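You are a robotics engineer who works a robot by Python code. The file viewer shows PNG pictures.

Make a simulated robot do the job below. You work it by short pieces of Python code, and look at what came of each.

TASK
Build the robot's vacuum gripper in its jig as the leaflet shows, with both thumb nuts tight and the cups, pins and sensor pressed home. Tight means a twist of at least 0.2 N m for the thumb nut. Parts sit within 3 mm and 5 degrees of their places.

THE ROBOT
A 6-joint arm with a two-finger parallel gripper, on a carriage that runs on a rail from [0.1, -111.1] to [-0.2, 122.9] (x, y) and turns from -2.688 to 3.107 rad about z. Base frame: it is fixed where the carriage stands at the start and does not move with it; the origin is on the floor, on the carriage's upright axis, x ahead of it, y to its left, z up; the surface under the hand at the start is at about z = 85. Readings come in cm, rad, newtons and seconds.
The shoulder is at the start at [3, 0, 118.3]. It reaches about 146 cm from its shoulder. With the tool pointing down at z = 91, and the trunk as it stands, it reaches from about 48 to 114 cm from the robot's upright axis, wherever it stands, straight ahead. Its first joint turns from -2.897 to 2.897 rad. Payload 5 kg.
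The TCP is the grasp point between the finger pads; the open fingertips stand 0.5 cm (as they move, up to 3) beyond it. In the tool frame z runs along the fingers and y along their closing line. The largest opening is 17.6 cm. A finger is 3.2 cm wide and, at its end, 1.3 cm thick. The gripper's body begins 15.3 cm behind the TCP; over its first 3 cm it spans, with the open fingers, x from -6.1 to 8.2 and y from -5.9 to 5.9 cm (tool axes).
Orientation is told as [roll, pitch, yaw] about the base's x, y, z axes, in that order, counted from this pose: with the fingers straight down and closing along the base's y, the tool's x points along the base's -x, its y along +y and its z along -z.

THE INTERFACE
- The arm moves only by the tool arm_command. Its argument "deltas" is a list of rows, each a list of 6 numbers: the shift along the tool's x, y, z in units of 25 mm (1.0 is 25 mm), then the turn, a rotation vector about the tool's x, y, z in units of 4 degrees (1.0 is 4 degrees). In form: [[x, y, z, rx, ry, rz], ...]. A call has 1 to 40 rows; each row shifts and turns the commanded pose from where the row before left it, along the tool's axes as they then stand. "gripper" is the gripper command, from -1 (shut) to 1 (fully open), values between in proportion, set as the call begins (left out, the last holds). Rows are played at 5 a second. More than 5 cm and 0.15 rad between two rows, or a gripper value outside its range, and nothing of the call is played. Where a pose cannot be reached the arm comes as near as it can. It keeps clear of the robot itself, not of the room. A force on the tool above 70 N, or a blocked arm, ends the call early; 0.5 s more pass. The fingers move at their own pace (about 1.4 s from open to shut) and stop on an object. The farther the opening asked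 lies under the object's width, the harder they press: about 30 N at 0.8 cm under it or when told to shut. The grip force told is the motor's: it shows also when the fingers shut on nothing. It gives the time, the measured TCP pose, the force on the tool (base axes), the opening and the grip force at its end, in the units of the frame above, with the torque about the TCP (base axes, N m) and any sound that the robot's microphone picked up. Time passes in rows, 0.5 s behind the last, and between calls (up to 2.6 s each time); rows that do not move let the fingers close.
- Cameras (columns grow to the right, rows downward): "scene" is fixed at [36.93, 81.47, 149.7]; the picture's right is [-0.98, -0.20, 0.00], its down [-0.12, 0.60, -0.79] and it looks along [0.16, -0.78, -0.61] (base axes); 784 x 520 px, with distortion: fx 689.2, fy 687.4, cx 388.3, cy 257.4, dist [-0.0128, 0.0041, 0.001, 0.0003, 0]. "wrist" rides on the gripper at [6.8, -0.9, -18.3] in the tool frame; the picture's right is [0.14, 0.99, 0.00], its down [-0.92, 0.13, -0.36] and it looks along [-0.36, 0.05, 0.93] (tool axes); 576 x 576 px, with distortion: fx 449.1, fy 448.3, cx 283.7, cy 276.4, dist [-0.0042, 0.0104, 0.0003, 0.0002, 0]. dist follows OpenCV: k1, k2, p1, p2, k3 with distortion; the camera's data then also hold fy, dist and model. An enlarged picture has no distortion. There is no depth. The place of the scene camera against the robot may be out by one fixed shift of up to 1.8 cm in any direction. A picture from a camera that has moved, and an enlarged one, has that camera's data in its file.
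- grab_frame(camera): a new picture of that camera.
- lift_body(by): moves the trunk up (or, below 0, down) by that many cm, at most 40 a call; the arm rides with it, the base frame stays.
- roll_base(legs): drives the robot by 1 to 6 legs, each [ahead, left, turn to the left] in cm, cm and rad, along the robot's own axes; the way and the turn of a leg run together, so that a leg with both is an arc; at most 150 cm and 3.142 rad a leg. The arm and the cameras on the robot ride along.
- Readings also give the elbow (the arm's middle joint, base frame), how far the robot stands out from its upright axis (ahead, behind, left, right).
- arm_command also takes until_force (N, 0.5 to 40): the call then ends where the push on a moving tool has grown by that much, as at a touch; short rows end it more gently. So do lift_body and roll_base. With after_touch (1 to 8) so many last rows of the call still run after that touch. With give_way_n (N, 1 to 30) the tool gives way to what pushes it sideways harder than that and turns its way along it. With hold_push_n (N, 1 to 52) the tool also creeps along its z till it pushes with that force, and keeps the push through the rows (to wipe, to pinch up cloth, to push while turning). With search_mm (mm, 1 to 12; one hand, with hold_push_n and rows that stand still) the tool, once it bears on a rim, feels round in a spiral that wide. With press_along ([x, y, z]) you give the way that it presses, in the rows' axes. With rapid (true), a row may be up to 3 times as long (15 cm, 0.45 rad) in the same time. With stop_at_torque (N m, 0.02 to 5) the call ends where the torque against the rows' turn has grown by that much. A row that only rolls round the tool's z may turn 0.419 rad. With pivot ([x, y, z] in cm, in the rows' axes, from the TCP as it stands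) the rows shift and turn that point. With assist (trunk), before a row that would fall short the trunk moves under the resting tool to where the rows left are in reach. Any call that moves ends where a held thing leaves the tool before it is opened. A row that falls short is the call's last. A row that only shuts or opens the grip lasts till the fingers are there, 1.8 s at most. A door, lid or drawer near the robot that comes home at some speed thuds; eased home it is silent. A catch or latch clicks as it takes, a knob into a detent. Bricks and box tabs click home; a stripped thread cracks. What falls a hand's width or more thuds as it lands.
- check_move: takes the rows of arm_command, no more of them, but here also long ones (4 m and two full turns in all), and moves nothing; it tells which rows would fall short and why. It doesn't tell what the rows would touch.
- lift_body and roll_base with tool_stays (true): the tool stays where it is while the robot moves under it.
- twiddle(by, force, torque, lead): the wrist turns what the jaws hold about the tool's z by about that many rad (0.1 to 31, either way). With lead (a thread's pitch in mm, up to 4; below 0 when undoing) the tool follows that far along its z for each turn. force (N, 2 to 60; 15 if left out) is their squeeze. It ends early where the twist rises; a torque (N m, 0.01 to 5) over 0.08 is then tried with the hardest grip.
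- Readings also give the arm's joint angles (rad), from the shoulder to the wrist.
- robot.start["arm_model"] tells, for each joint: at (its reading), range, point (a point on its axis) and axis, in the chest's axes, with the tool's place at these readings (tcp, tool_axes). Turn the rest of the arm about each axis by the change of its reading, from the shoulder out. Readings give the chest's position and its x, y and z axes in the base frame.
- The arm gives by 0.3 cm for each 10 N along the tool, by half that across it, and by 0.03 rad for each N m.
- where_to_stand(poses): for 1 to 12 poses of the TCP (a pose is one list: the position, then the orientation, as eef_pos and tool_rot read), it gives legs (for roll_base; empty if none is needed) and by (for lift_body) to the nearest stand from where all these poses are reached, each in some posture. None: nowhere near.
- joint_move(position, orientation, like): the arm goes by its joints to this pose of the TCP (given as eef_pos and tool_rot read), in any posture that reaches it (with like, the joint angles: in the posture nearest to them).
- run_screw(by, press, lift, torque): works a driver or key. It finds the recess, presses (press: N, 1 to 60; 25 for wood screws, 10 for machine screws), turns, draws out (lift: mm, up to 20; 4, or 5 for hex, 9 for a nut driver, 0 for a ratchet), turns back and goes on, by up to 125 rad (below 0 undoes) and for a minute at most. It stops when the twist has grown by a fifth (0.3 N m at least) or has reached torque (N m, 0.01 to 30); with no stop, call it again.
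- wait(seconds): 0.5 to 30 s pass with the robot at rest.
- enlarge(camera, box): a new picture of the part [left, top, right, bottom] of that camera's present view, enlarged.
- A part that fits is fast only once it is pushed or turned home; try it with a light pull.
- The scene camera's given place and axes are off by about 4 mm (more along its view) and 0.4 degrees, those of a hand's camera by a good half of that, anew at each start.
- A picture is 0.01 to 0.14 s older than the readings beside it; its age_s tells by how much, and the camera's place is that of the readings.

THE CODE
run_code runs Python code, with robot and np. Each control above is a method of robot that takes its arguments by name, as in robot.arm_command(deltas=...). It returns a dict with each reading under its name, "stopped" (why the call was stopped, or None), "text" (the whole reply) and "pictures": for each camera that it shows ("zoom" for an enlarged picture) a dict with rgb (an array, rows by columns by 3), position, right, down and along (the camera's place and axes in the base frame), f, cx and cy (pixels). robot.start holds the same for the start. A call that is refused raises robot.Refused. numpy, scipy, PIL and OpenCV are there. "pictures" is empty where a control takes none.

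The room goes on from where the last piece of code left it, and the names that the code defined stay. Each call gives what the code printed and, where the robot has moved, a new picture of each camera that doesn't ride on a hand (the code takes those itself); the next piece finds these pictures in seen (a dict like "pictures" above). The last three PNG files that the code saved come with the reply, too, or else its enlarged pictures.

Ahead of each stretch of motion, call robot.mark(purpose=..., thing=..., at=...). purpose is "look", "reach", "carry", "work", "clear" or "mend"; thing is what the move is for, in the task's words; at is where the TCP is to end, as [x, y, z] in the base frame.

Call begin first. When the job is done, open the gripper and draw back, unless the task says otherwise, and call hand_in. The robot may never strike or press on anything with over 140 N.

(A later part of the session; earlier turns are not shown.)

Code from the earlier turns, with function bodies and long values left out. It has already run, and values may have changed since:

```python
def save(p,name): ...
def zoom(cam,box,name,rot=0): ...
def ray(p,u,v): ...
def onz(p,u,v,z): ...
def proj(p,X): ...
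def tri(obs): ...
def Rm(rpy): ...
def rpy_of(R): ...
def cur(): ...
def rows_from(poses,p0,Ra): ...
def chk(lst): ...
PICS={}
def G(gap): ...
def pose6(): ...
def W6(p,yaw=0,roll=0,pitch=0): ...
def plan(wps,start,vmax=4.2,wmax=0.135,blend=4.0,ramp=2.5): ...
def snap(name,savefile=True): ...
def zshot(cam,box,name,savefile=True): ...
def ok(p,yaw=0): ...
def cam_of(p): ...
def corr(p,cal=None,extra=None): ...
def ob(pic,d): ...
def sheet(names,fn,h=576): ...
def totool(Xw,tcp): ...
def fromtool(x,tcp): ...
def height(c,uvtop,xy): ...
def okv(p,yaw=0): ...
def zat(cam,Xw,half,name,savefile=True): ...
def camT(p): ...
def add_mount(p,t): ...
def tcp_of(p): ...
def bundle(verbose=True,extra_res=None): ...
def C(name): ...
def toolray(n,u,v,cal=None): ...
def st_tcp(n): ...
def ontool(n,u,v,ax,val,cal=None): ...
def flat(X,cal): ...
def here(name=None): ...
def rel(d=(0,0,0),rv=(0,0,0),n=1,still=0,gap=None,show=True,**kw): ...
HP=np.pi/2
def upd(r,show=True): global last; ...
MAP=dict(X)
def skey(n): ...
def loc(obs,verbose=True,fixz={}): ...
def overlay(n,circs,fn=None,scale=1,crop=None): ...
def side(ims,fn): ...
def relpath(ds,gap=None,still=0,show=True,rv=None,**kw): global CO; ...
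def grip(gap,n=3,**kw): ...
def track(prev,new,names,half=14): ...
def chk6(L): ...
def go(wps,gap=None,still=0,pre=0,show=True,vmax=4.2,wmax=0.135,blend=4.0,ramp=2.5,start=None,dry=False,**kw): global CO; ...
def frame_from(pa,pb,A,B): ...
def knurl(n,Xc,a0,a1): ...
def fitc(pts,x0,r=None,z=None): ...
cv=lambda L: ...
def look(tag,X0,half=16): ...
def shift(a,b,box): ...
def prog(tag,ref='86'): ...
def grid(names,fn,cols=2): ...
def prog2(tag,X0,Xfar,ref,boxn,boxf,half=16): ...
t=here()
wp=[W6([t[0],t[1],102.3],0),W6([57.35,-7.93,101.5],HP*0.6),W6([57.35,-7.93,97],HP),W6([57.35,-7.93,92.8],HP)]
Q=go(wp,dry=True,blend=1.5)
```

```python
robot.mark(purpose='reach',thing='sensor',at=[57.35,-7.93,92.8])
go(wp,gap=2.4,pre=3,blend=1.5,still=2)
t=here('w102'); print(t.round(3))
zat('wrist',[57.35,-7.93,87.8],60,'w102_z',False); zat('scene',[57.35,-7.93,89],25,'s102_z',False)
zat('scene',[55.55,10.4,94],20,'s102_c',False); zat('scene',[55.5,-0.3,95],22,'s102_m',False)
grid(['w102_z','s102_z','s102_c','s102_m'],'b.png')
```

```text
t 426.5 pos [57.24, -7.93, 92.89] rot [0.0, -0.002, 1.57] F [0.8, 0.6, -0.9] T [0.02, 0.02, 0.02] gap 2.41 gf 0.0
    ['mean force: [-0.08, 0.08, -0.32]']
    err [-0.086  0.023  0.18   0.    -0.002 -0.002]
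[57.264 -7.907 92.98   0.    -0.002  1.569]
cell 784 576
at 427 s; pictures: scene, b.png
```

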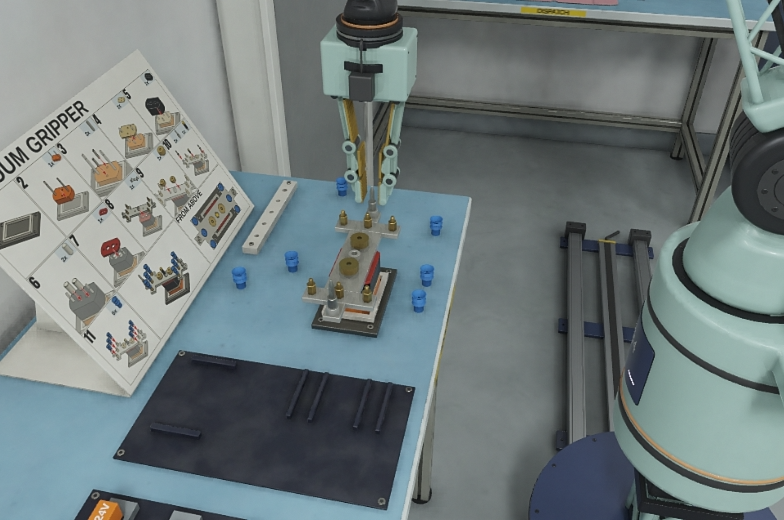

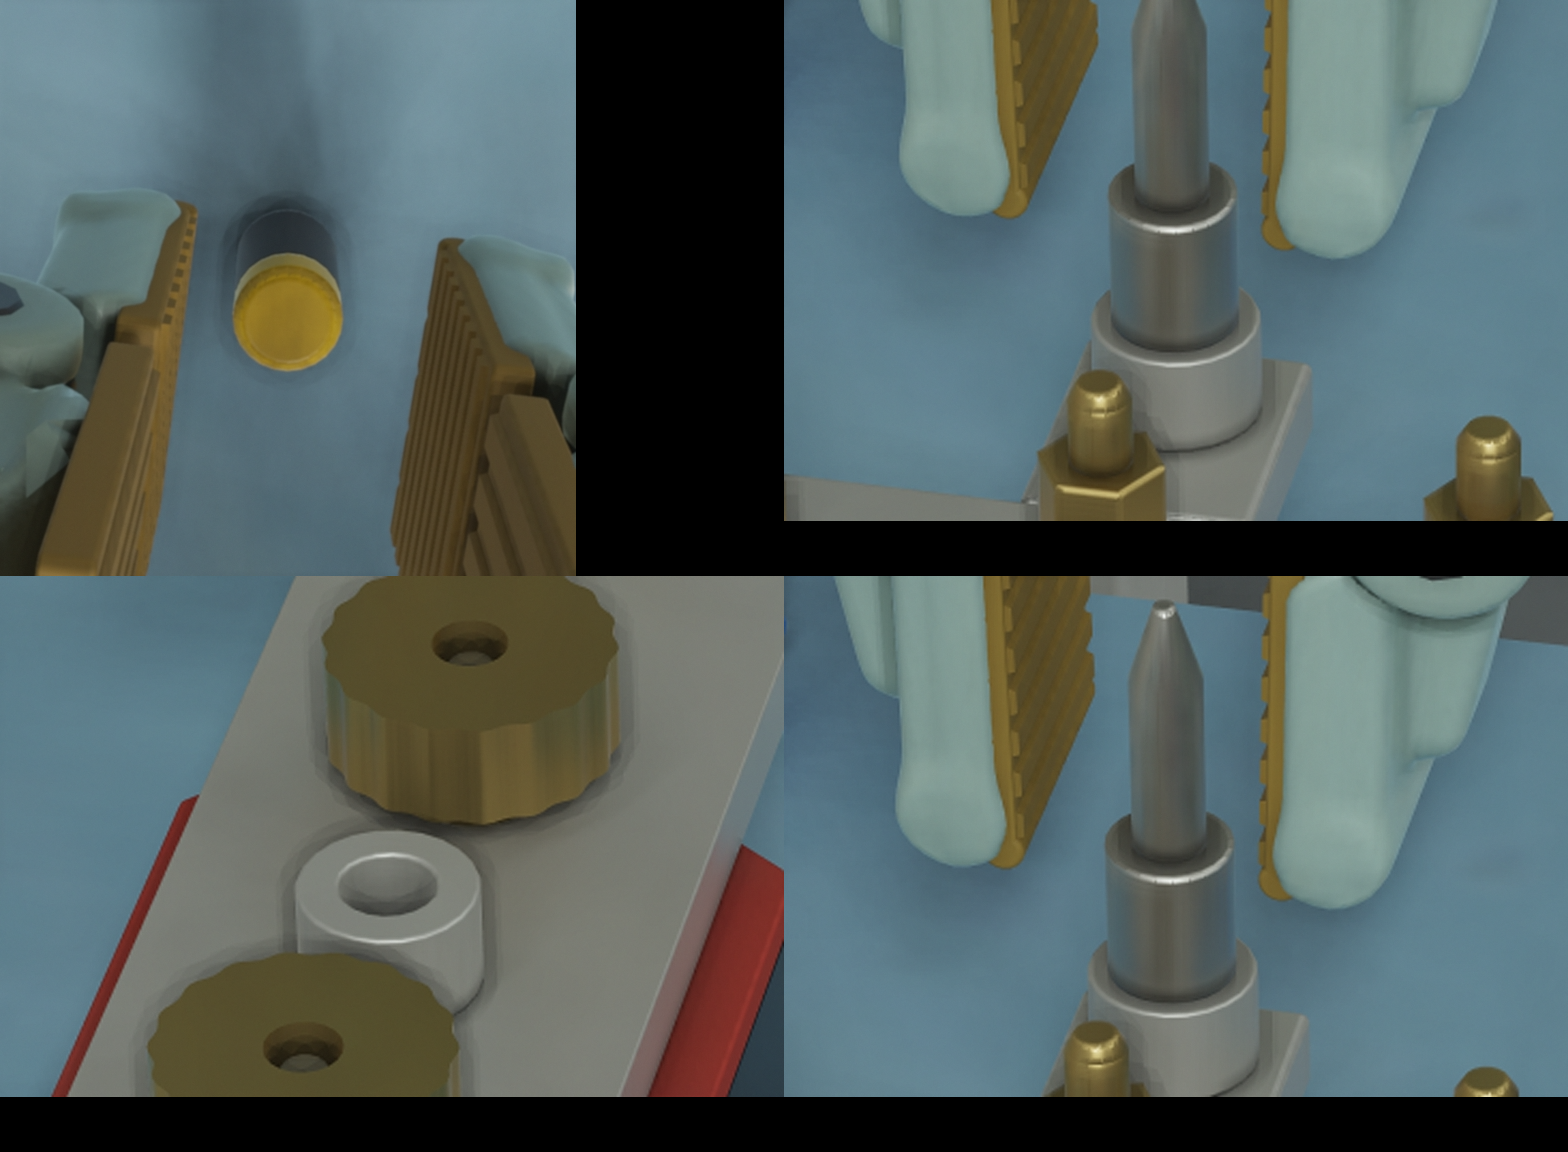

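```python
t=here()
c=C('w102_z')
for z in (88.6,88.74,88.9):
    X=onz(c,288,323,z); print(z,X.round(3),totool(X,t).round(3), 'w',np.linalg.norm(onz(c,234,320,z)-onz(c,343,323,z)).round(3))
print('Bc',onz(C('s102_c'),388,884-576,93.54))
zat('scene',[55.55,2.6,94.6],48,'s102_b1',False); zat('scene',[55.55,18.2,94.6],55,'s102_b2',False)
grid(['s102_b1','s102_b2','s_small','w15_sn'],'b.png')
```

```text
88.6 [57.33  -7.762 88.6  ] [-0.138 -0.066  4.38 ] w 1.199
88.74 [57.337 -7.804 88.74 ] [-0.097 -0.073  4.24 ] w 1.192
88.9 [57.344 -7.852 88.9  ] [-0.049 -0.08   4.08 ] w 1.184
Bc [55.587 10.474 93.54 ]
cell 784 576
at 427 s; pictures: b.png
```

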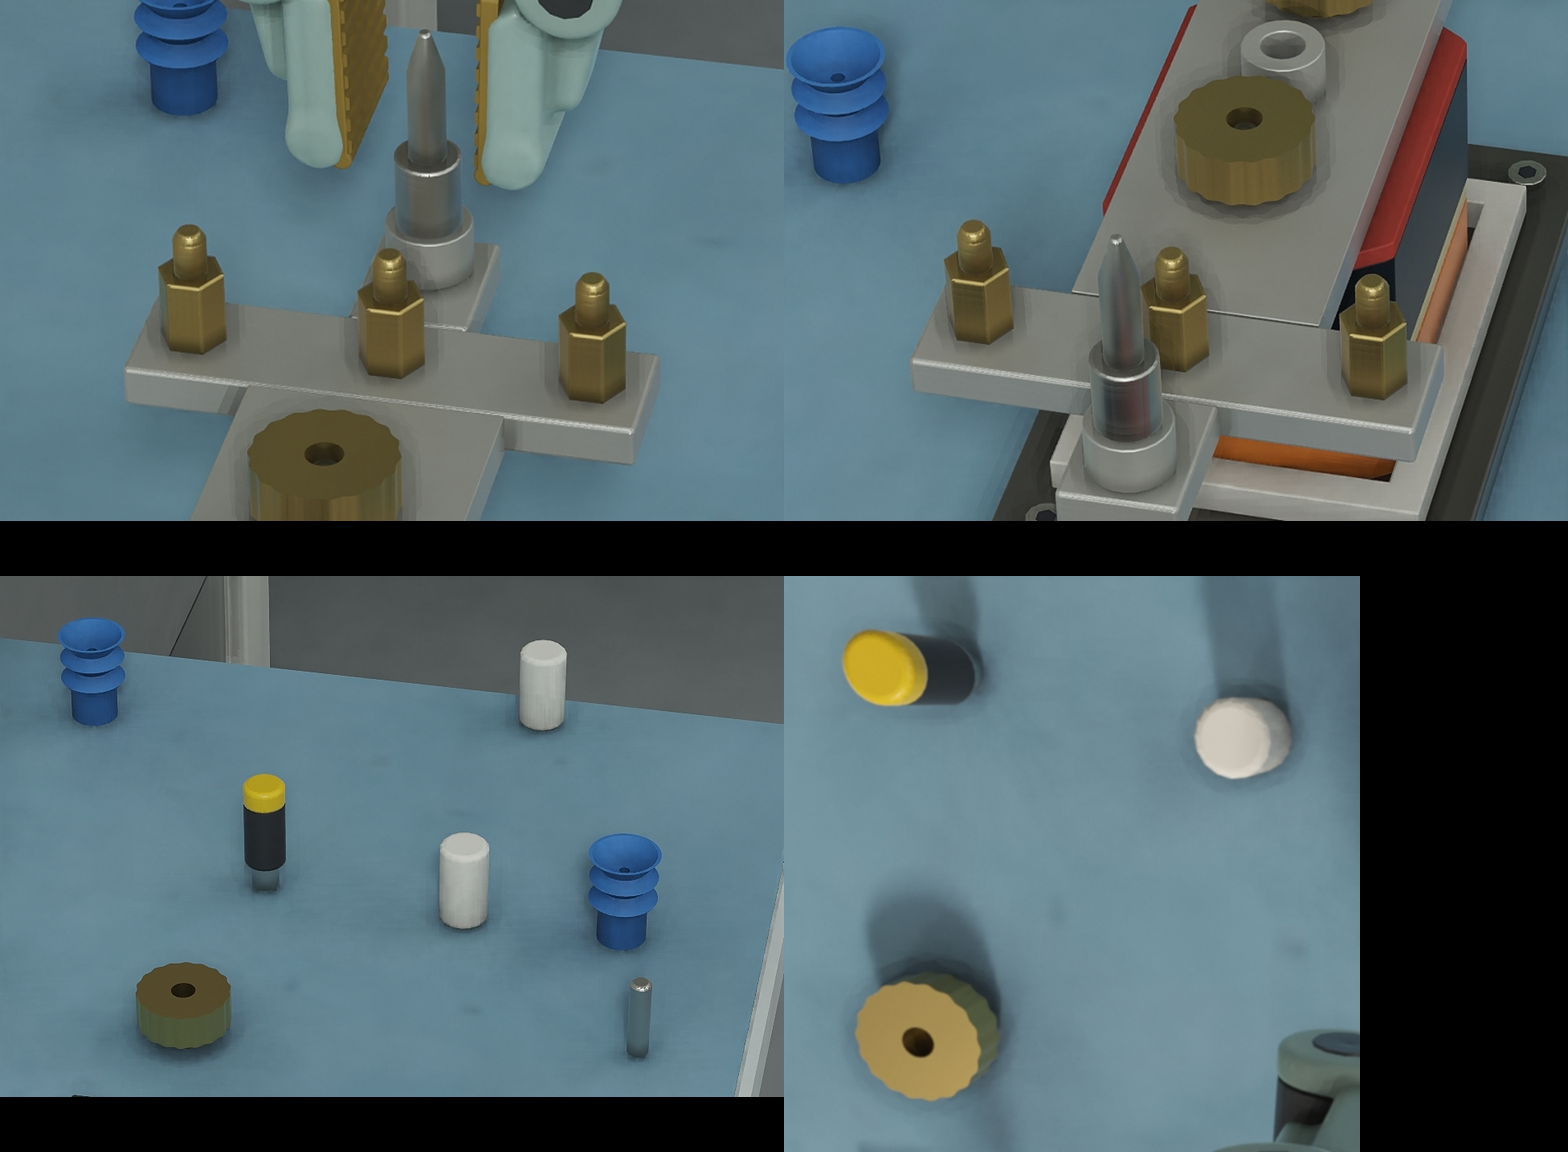

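```python
robot.mark(purpose='reach',thing='sensor',at=[57.35,-7.82,89.65])
relpath([(0.07,0.06,-0.8),(0,0,-1.3),(0,0,-0.85),(0,0,-0.3)],gap=1.9,still=2)
t=here('w103'); print(t.round(3))
zat('wrist',[57.35,-7.85,88.2],60,'w103_z',True)
```

```text
t 427.8 pos [57.31, -7.78, 89.58] rot [0.0, -0.002, 1.57] F [0.0, 0.2, 0.8] T [-0.02, 0.02, -0.01] gap 1.89 gf 0.1
    ['mean force: [-0.08, -0.04, -0.15]']
[57.306 -7.853 89.596  0.001 -0.001  1.57 ]
at 428 s; pictures: scene, w103_z.png
```

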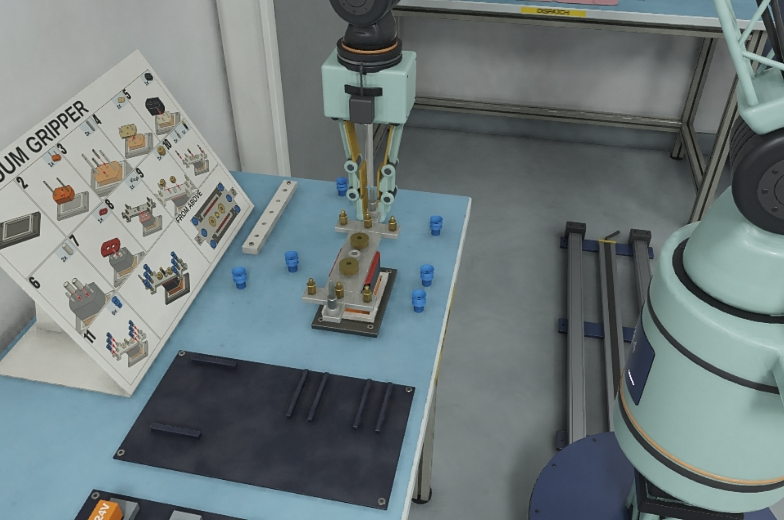

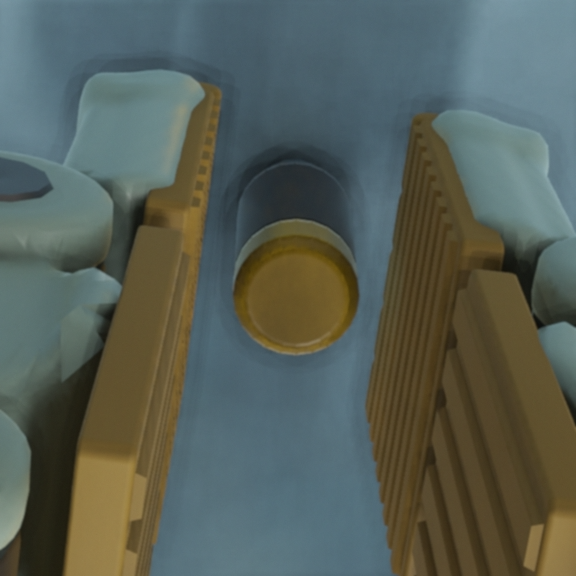

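```python
X=ontool('w103_z',296,300,2,t[2]-88.74); print(X.round(3))
assert abs(X[0])<0.2 and abs(X[1]-0.02)<0.12
grip(-1,3)
t=here('w104'); print(t.round(3)); zat('wrist',[57.35,-7.85,88.2],60,'w104_z',False)
robot.mark(purpose='carry',thing='sensor',at=[55.57,10.45,98.5])
wp=[W6([t[0],t[1],96],HP),W6([t[0]+0.5,t[1]+1,103.5],HP),W6([56.5,4,103.5],HP),W6([55.57,10.45,101.5],HP),W6([55.57,10.45,98.4],HP)]
Q=go(wp,dry=True,blend=2.5); print(np.array(Q)[:,:3].round(2))
grid(['w103_z','w104_z'],'b.png')
```

```text
[0.009 0.014 0.856]
t 428.8 pos [57.31, -7.78, 89.57] rot [0.0, -0.002, 1.57] F [-0.3, 0.7, 0.4] T [-0.04, -0.03, 0.03] gap 1.21 gf 29.8
    ['mean force: [0.01, 0.04, -0.02]']
[57.307 -7.853 89.586  0.001 -0.001  1.57 ]
11 every row is in reach
[[ 57.31  -7.85  90.35]
 [ 57.31  -7.85  92.63]
 [ 57.36  -7.75  96.33]
 [ 57.59  -7.28 100.3 ]
 [ 57.61  -5.29 103.4 ]
 [ 57.14  -1.32 103.5 ]
 [ 56.66   2.65 103.46]
 [ 56.14   6.53 102.72]
 [ 55.65   9.87 101.28]
 [ 55.57  10.45  99.16]
 [ 55.57  10.45  98.4 ]]
cell 576 576
at 429 s; pictures: scene, b.png
```

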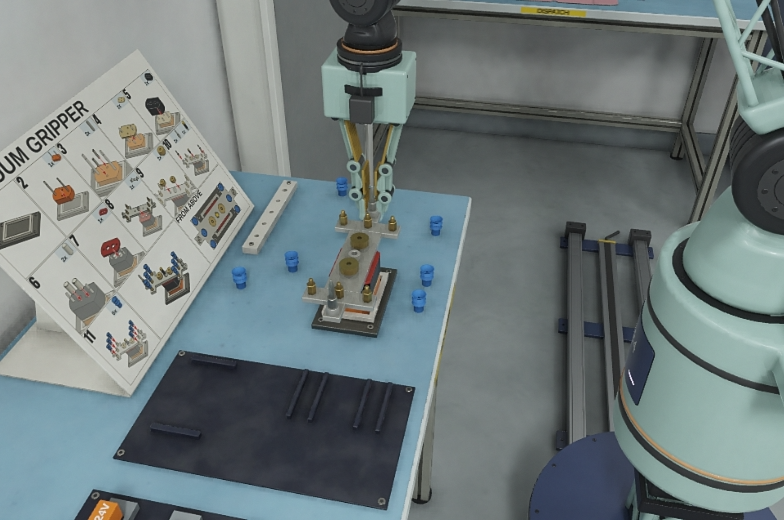

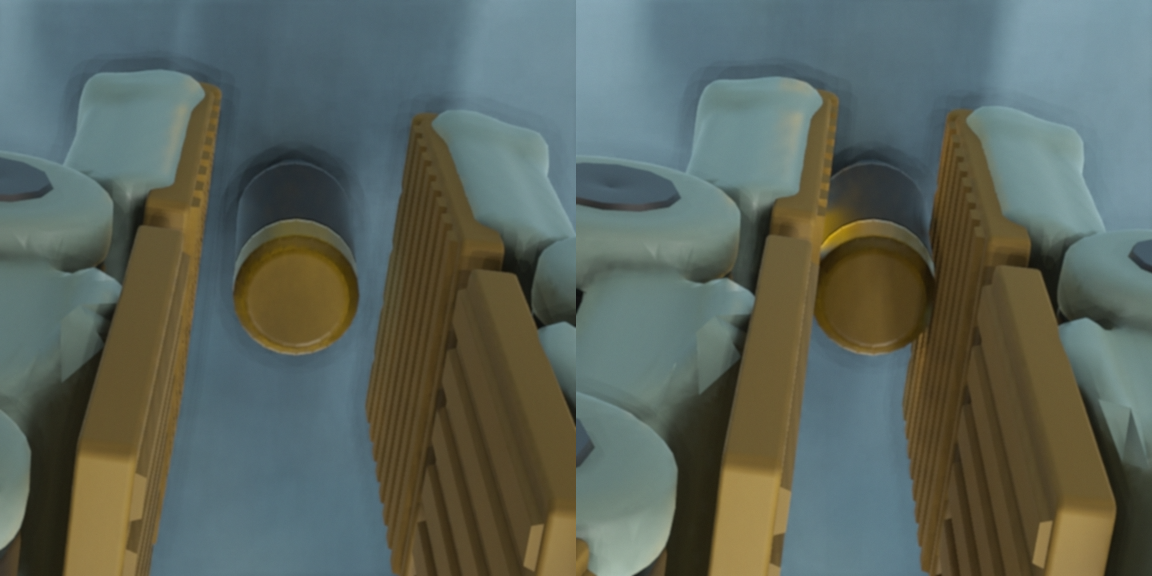

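```python
wp[-1]=W6([55.57,10.45,98.3],HP)
go(wp,blend=2.5,still=2)
t=here('w105'); print(t.round(3))
zat('scene',[55.57,10.45,94.3],18,'s105_z',False); zat('wrist',[55.57,10.45,94.0],60,'w105_z',False)
grid(['s105_z','w105_z'],'b.png')
```

```text
t 431.5 pos [55.63, 10.36, 98.35] rot [0.0, -0.002, 1.57] F [0.8, 0.4, -0.2] T [-0.01, 0.04, -0.02] gap 1.21 gf 29.4
    ['mean force: [0.25, -0.35, -0.67]']
    err [ 0.058 -0.12   0.026  0.001 -0.001 -0.   ]
[55.628 10.33  98.326  0.001 -0.001  1.57 ]
cell 784 576
at 432 s; pictures: scene, b.png
```

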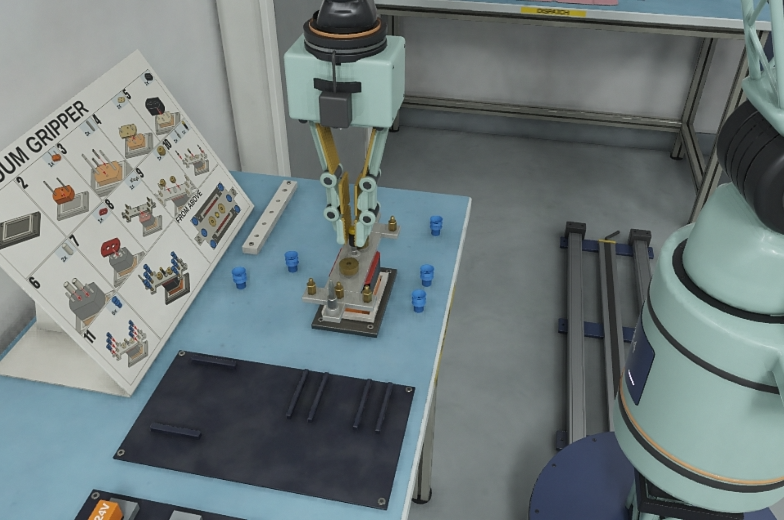

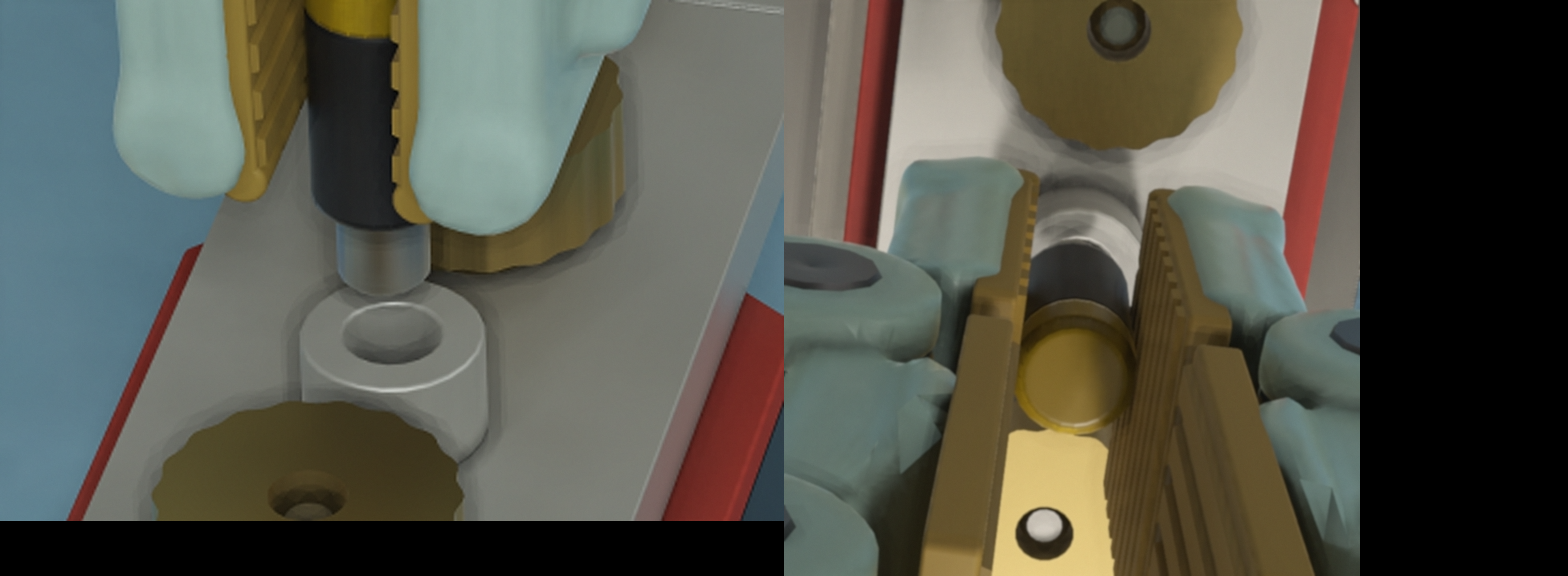

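```python
c=C('w105_z'); a=onz(c,1119-784,30,94.03); b=onz(c,1044.5-784,534,94.03); print(a,b,'mid',(a+b)/2,totool((a+b)/2,t),np.linalg.norm(a-b))
print('top',ontool('w105_z',1076.5-784,378,2,0.85))
c=C('s105_z'); print('hole',onz(c,392,333,93.54))
for z in (94.0,94.07,94.15): print(z,onz(c,384,268,z))
```

```text
[55.472  7.591 94.03 ] [55.475 13.381 94.03 ] mid [55.473 10.486 94.03 ] [-0.153  0.151  4.296] 5.790169888054032
top [0.027 0.043 0.85 ]
hole [55.59  10.483 93.54 ]
94.0 [55.717 10.194 94.   ]
94.07 [55.693 10.283 94.07 ]
94.15 [55.665 10.385 94.15 ]
at 432 s; pictures: none, as the robot has not moved
```

```python
relpath([(-0.085,0.125,-0.2),(0,0,-0.18)],still=2)
t=here('w106'); print(t.round(3))
zat('scene',[55.57,10.45,94.3],18,'s106_z',False); zat('wrist',[55.57,10.45,94.0],60,'w106_z',False)
grid(['s106_z','w106_z'],'b.png')
```

```text
t 432.4 pos [55.58, 10.51, 97.94] rot [0.0, -0.002, 1.57] F [0.0, 0.6, -0.5] T [0.03, 0.04, 0.03] gap 1.21 gf 29.2
    ['mean force: [0.26, -0.1, -0.26]']
[55.587 10.465 97.976  0.    -0.002  1.569]
cell 784 576
at 432 s; pictures: scene, b.png
```

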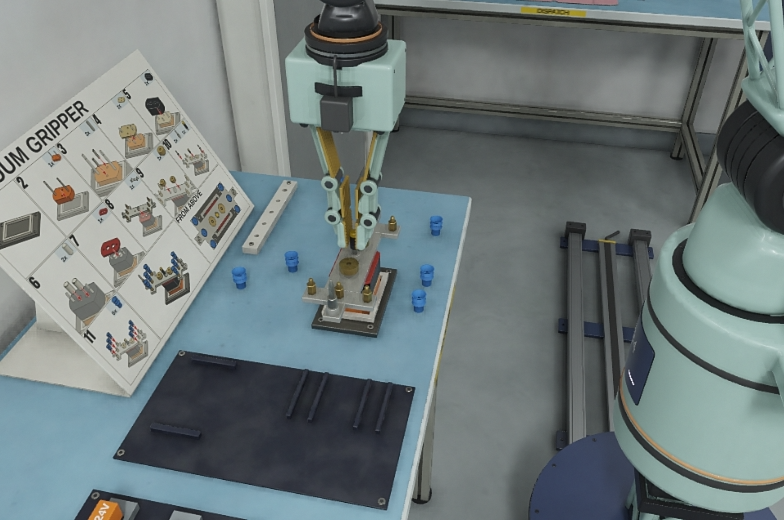

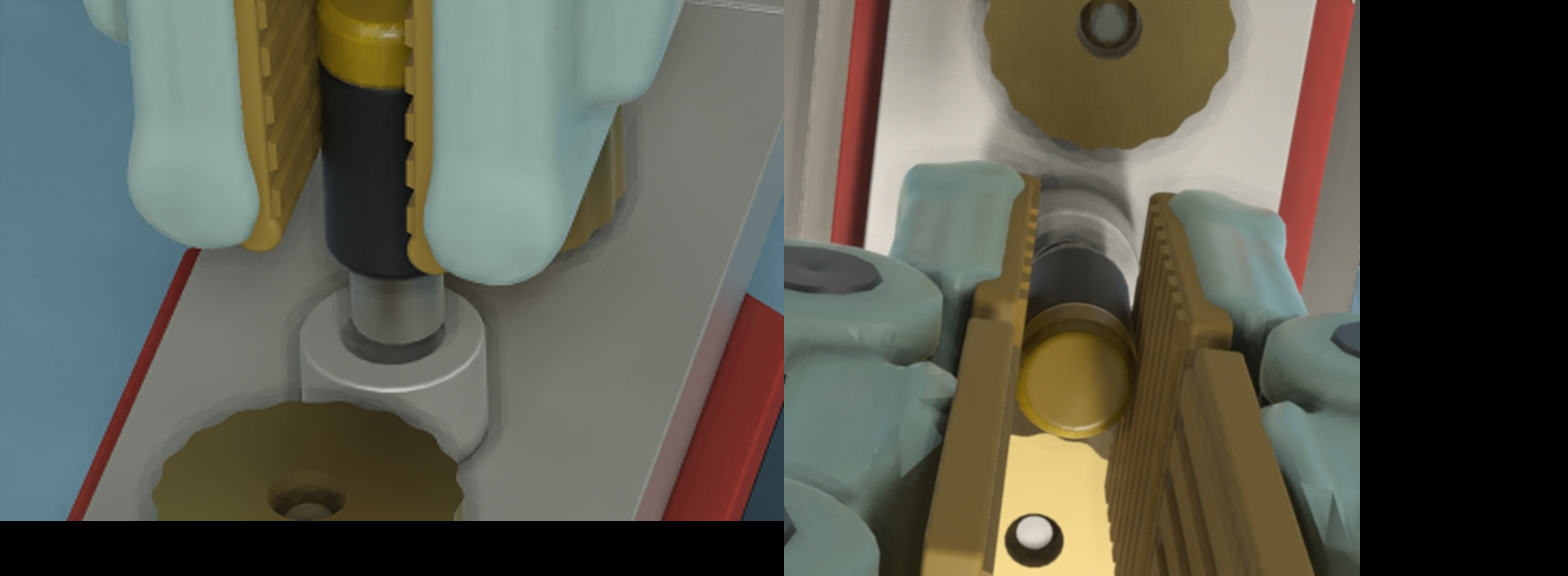

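```python
robot.mark(purpose='work',thing='sensor',at=[55.6,10.47,96.95])
relpath([(0.04,0,-0.1)]+[(0,0,-0.14)]*4,still=2,until_force=5)
t=here('w107'); print(t.round(3))
zat('scene',[55.57,10.45,94.3],18,'s107_z',True)
```

```text
t 434.2 pos [55.44, 10.54, 97.55] rot [0.0, -0.002, 1.57] F [-0.2, -0.1, -1.7] T [0.0, 0.02, 0.04] gap 1.21 gf 29.8
    ["stopped in row 6: the force on the tool changed by as much as was asked; the commanded pose now lies on the row's line, as far along as the tool got"]
[55.473 10.474 97.544  0.002 -0.001  1.569]
at 434 s; pictures: scene, s107_z.png
```

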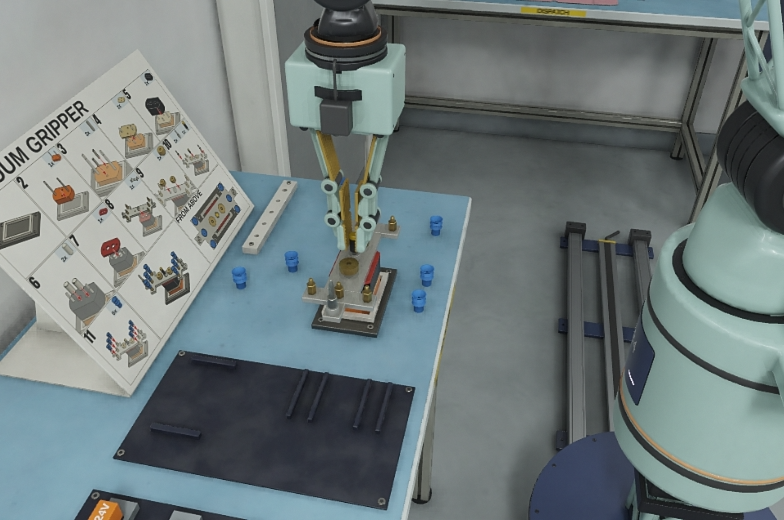

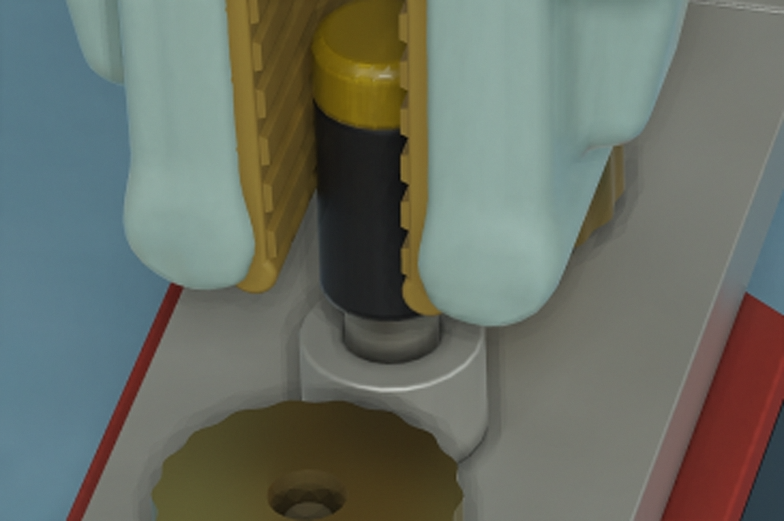

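```python
relpath([(0,0,-0.15)]*6,still=2)
t=here('w108'); print(t.round(3))
zat('scene',[55.57,10.45,94.3],18,'s108_z',True)
```

```text
t 435.8 pos [55.6, 10.49, 97.09] rot [0.0, -0.002, 1.57] F [-0.8, 0.0, 7.2] T [0.02, 0.03, 0.02] gap 1.21 gf 29.5
    ['mean force: [-0.79, -0.52, 7.58]', 'heard: snap']
[55.534 10.515 97.107  0.     0.     1.571]
at 436 s; pictures: scene, s108_z.png
```

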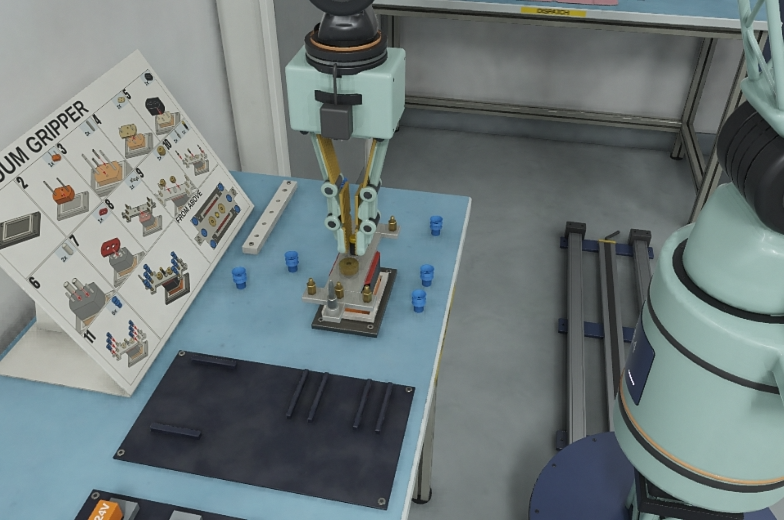

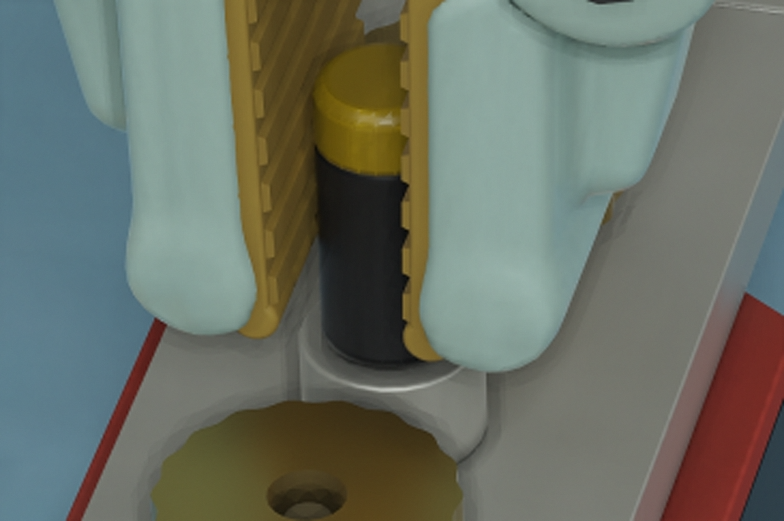

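```python
r=relpath([(0,0,-0.14)]*2,still=2)
zat('scene',[55.57,10.45,94.3],18,'s109_z',False)
fz=r['wrist_force'][2]; print(shift('s108_z','s109_z',(320,60,400,200)))
up=min(0.65,fz/31+0.12); print(up)
relpath([(0,0,up/3)]*3,still=2)
zat('scene',[55.57,10.45,94.3],18,'s110_z',False); print(shift('s108_z','s110_z',(320,60,400,200)),shift('s108_z','s110_z',(160,400,460,520)))
grid(['s109_z','s110_z'],'b.png')
```

```text
t 436.7 pos [55.54, 10.52, 96.9] rot [0.0, 0.0, 1.57] F [-0.8, -0.2, 14.7] T [-0.07, 0.09, 0.02] gap 1.21 gf 30.0
    ['mean force: [-1.69, -0.44, 15.61]']
(0, 8, 1.0)
0.5941935483870968
t 437.8 pos [55.55, 10.52, 96.91] rot [0.0, 0.0, 1.57] F [-0.3, 0.0, -1.2] T [-0.02, 0.02, 0.03] gap 1.21 gf 29.9
    ['mean force: [-0.21, -0.18, -0.23]']
(-1, 8, 1.0) (0, 0, 1.0)
cell 784 521
at 438 s; pictures: scene, b.png
```

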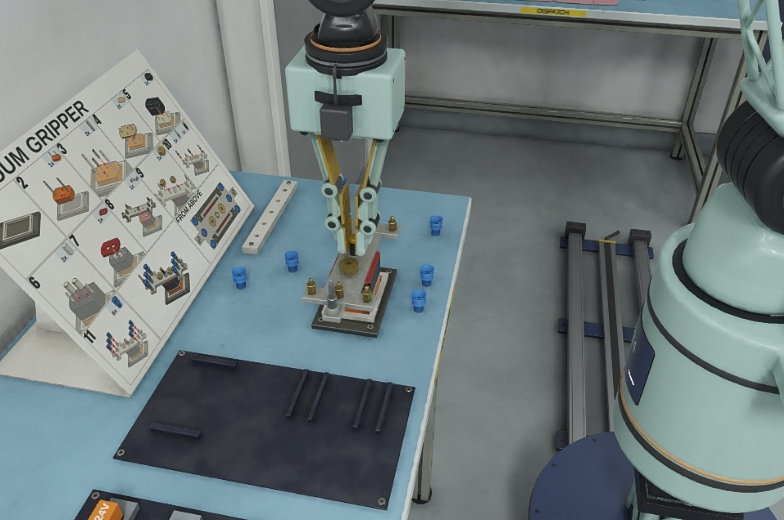

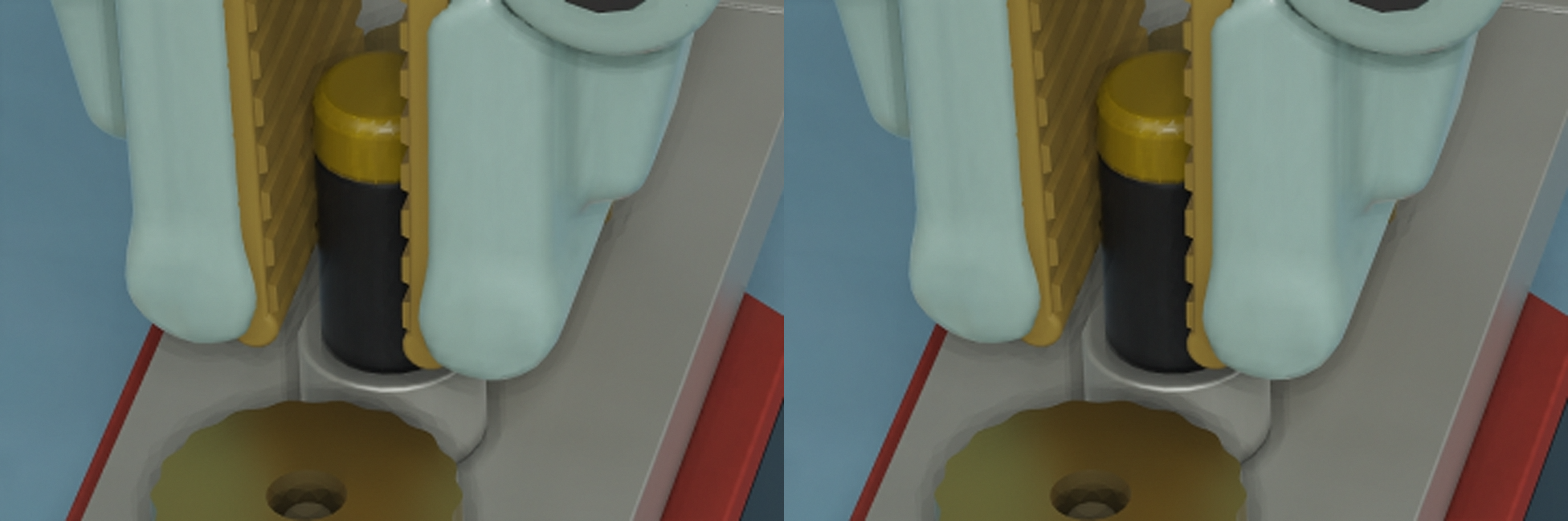

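```python
relpath([(0,0,0.09)]*2,still=2)
zat('scene',[55.57,10.45,94.3],18,'s111_z',False); print(shift('s110_z','s111_z',(320,60,400,200)),shift('s110_z','s111_z',(160,400,460,520)))
import cv2
def blue(n):
    im=PICS[n]['rgb'].astype(float); m=((im[...,2]-im[...,0])/(im[...,2]+im[...,0]+1)>0.38).astype('uint8')
    k,lab,st,ce=cv2.connectedComponentsWithStats(m); 
    H,Wd=m.shape; best=min([i for i in range(1,k) if st[i,4]>3000],key=lambda i:np.hypot(ce[i,0]-Wd/2,ce[i,1]-H/2))
    return (lab==best).astype('uint8')
CUP0=dict(A=(72.49,11.01),B=(66.5,5.9),C=(64.4,-15.8),D=(46.9,-7.7),E=(46.4,5.3),F=(46.6,11.2))
for k,v in CUP0.items(): zat('scene',[v[0],v[1],86.8],16,'s_c'+k,False)
grid(['s_c'+k for k in CUP0],'b.png')
for k in 'AB':
    c=C('s_c'+k); print(k,onz(c,*{'A':(372,152),'B':(396,151)}[k],88.06),onz(c,*{'A':(412,390),'B':(421,384)}[k],85.33))
```

```text
t 438.7 pos [55.55, 10.52, 96.91] rot [0.0, 0.0, 1.57] F [0.3, -0.7, -6.4] T [0.02, -0.02, 0.01] gap 1.21 gf 29.2
    ['mean force: [0.17, -1.02, -6.08]']
(0, -1, 1.0) (0, 0, 1.0)
cell 784 521
A [72.501 11.001 88.06 ] [72.46  11.094 85.33 ]
B [66.377  5.826 88.06 ] [66.354  5.892 85.33 ]
at 439 s; pictures: scene, b.png
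```

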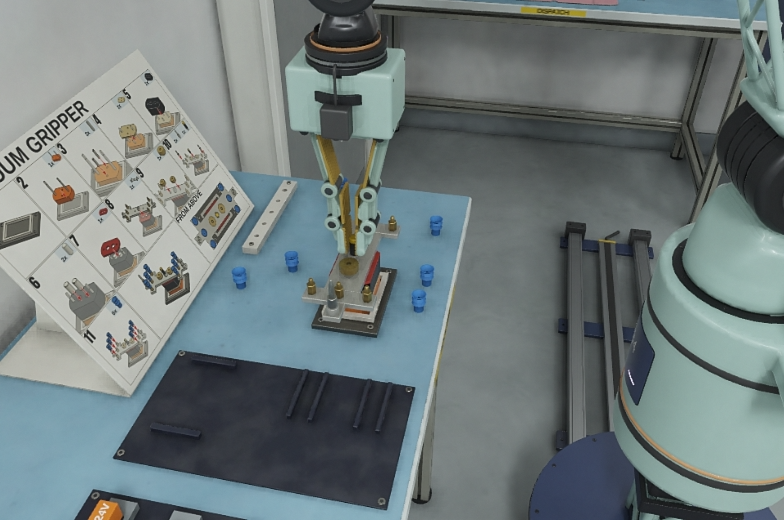

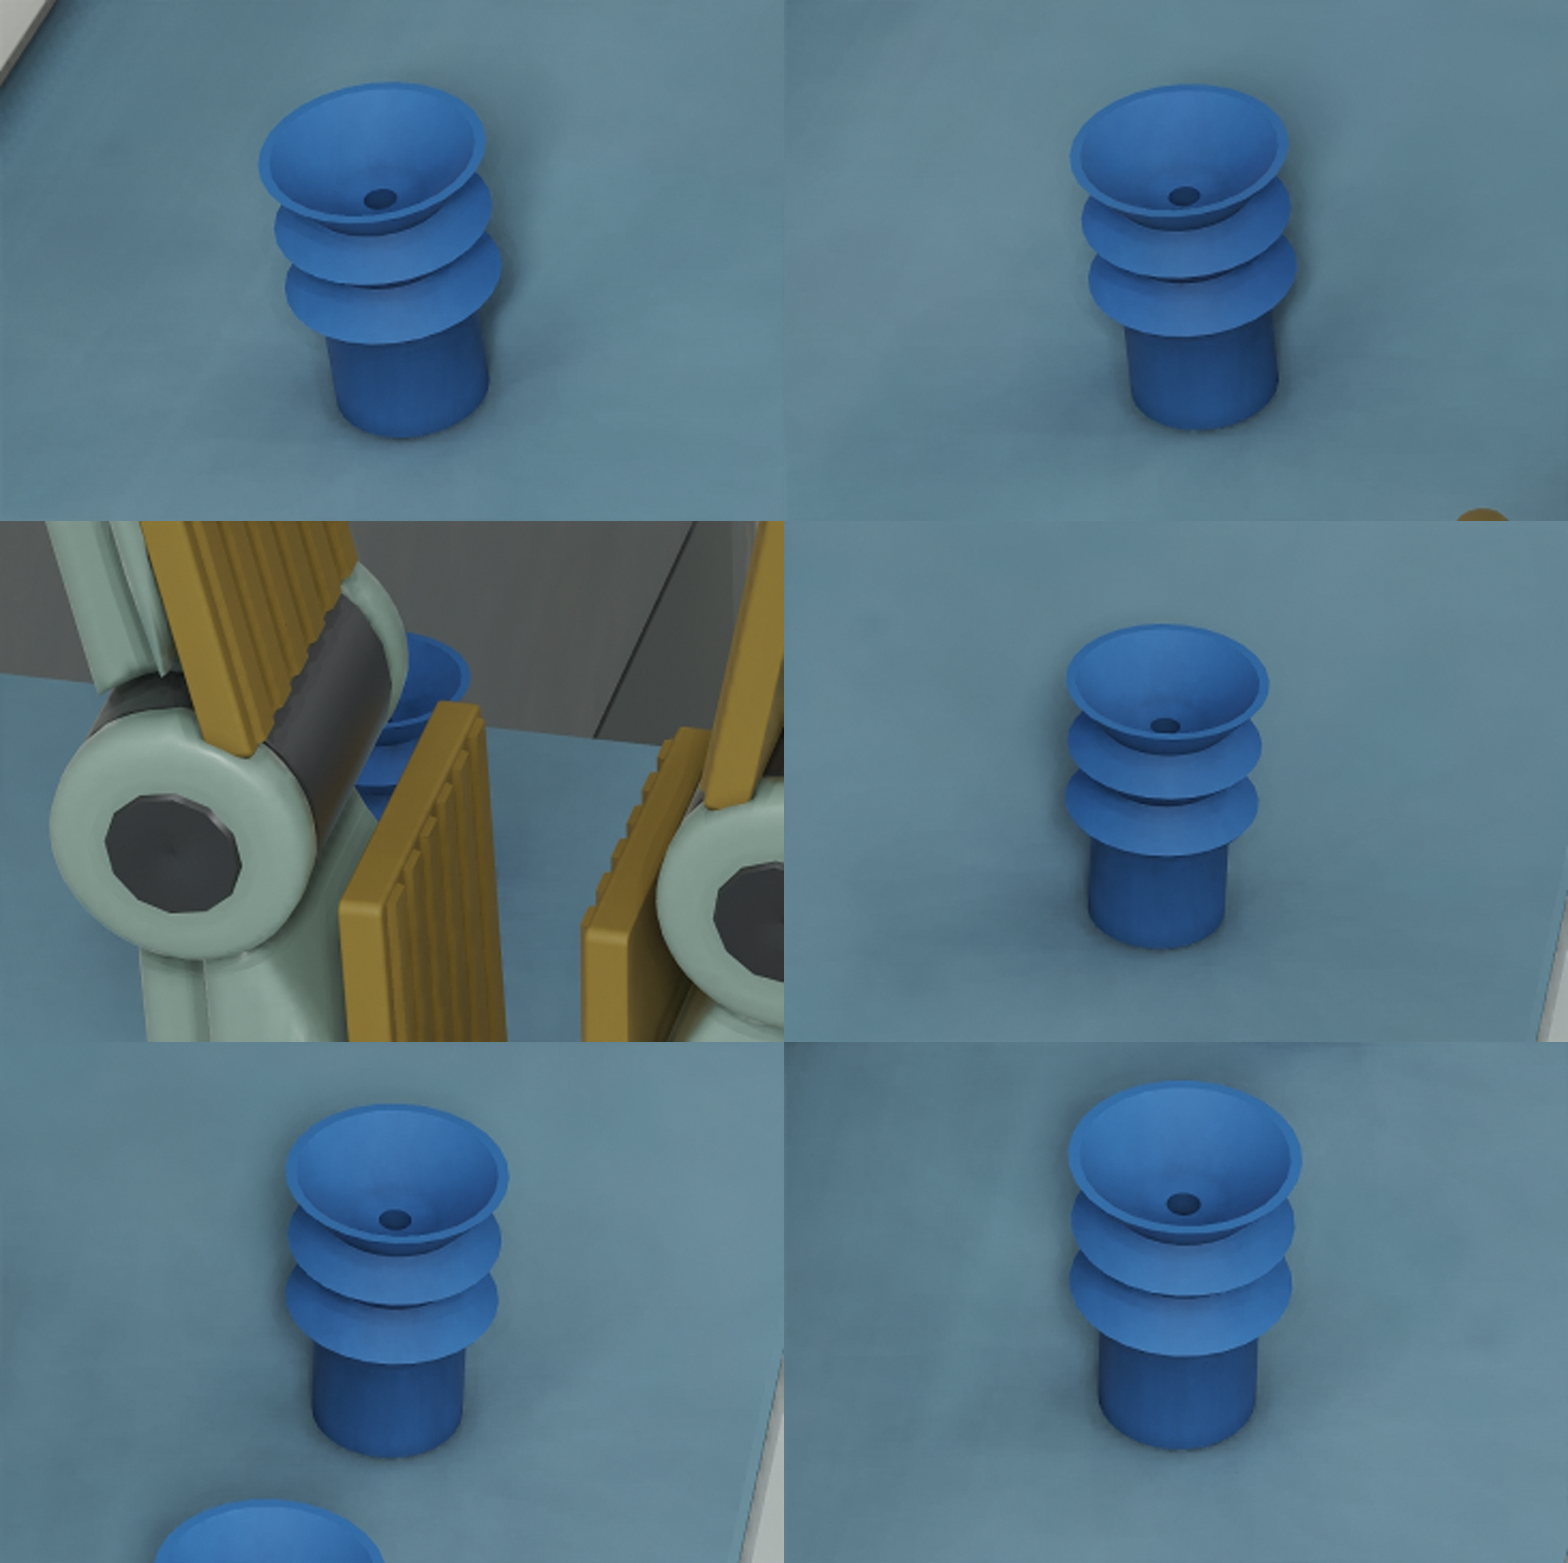

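```python
CUP={}
for k,uv in dict(A=(372,152),B=(396,151),D=(1168-784,682-521),E=(397,1174-1042),F=(1185-784,1156-1042)).items():
    CUP[k]=onz(C('s_c'+k),*uv,88.06); print(k,CUP[k].round(2))
robot.mark(purpose='clear',thing='sensor',at=[55.55,10.5,101])
t=here(); cx,cy=CUP['B'][:2]
wp=[W6([t[0],t[1],101],HP),W6([cx-2.5,cy+1,100],HP),W6([cx,cy,96],HP),W6([cx,cy,91.9],HP)]
Q=go(wp,dry=True,blend=1.8); print(np.array(Q)[:,:3].round(2))
robot.mark(purpose='reach',thing='cup',at=[cx,cy,91.9])
go(wp,gap=3.2,pre=2,blend=1.8,still=2)
t=here('w112'); print(t.round(3))
zat('wrist',[cx,cy,87.6],70,'w112_z',False); zat('scene',[cx,cy,88],22,'s112_z',False)
zat('scene',[55.57,10.45,94.6],22,'s112_c',False); zat('scene',[55.55,18.2,94.6],18,'s112_b',False); zat('scene',[64.4,-15.8,86.8],16,'s_cC',False)
grid(['w112_z','s112_z','s112_c','s112_b','s_cC'],'b.png')
```

```text
A [72.5  11.   88.06]
B [66.38  5.83 88.06]
D [47.02 -7.61 88.06]
E [46.45  5.   88.06]
F [46.64 10.72 88.06]
8 every row is in reach
[[ 55.57  10.51  97.74]
 [ 55.66  10.47  99.94]
 [ 58.59   9.17 100.64]
 [ 62.16   7.59 100.21]
 [ 65.05   6.36  98.12]
 [ 66.35   5.84  94.85]
 [ 66.38   5.83  92.64]
 [ 66.38   5.83  91.9 ]]
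t 442.1 pos [66.53, 5.77, 92.03] rot [0.0, -0.002, 1.57] F [0.8, -0.7, 0.1] T [0.0, 0.0, -0.02] gap 3.16 gf 0.1
    ['mean force: [0.31, -0.03, -0.13]']
    err [ 0.152 -0.096  0.169 -0.001 -0.001 -0.001]
[66.529  5.729 92.069 -0.001 -0.001  1.57 ]
cell 784 576
at 442 s; pictures: scene, b.png
```

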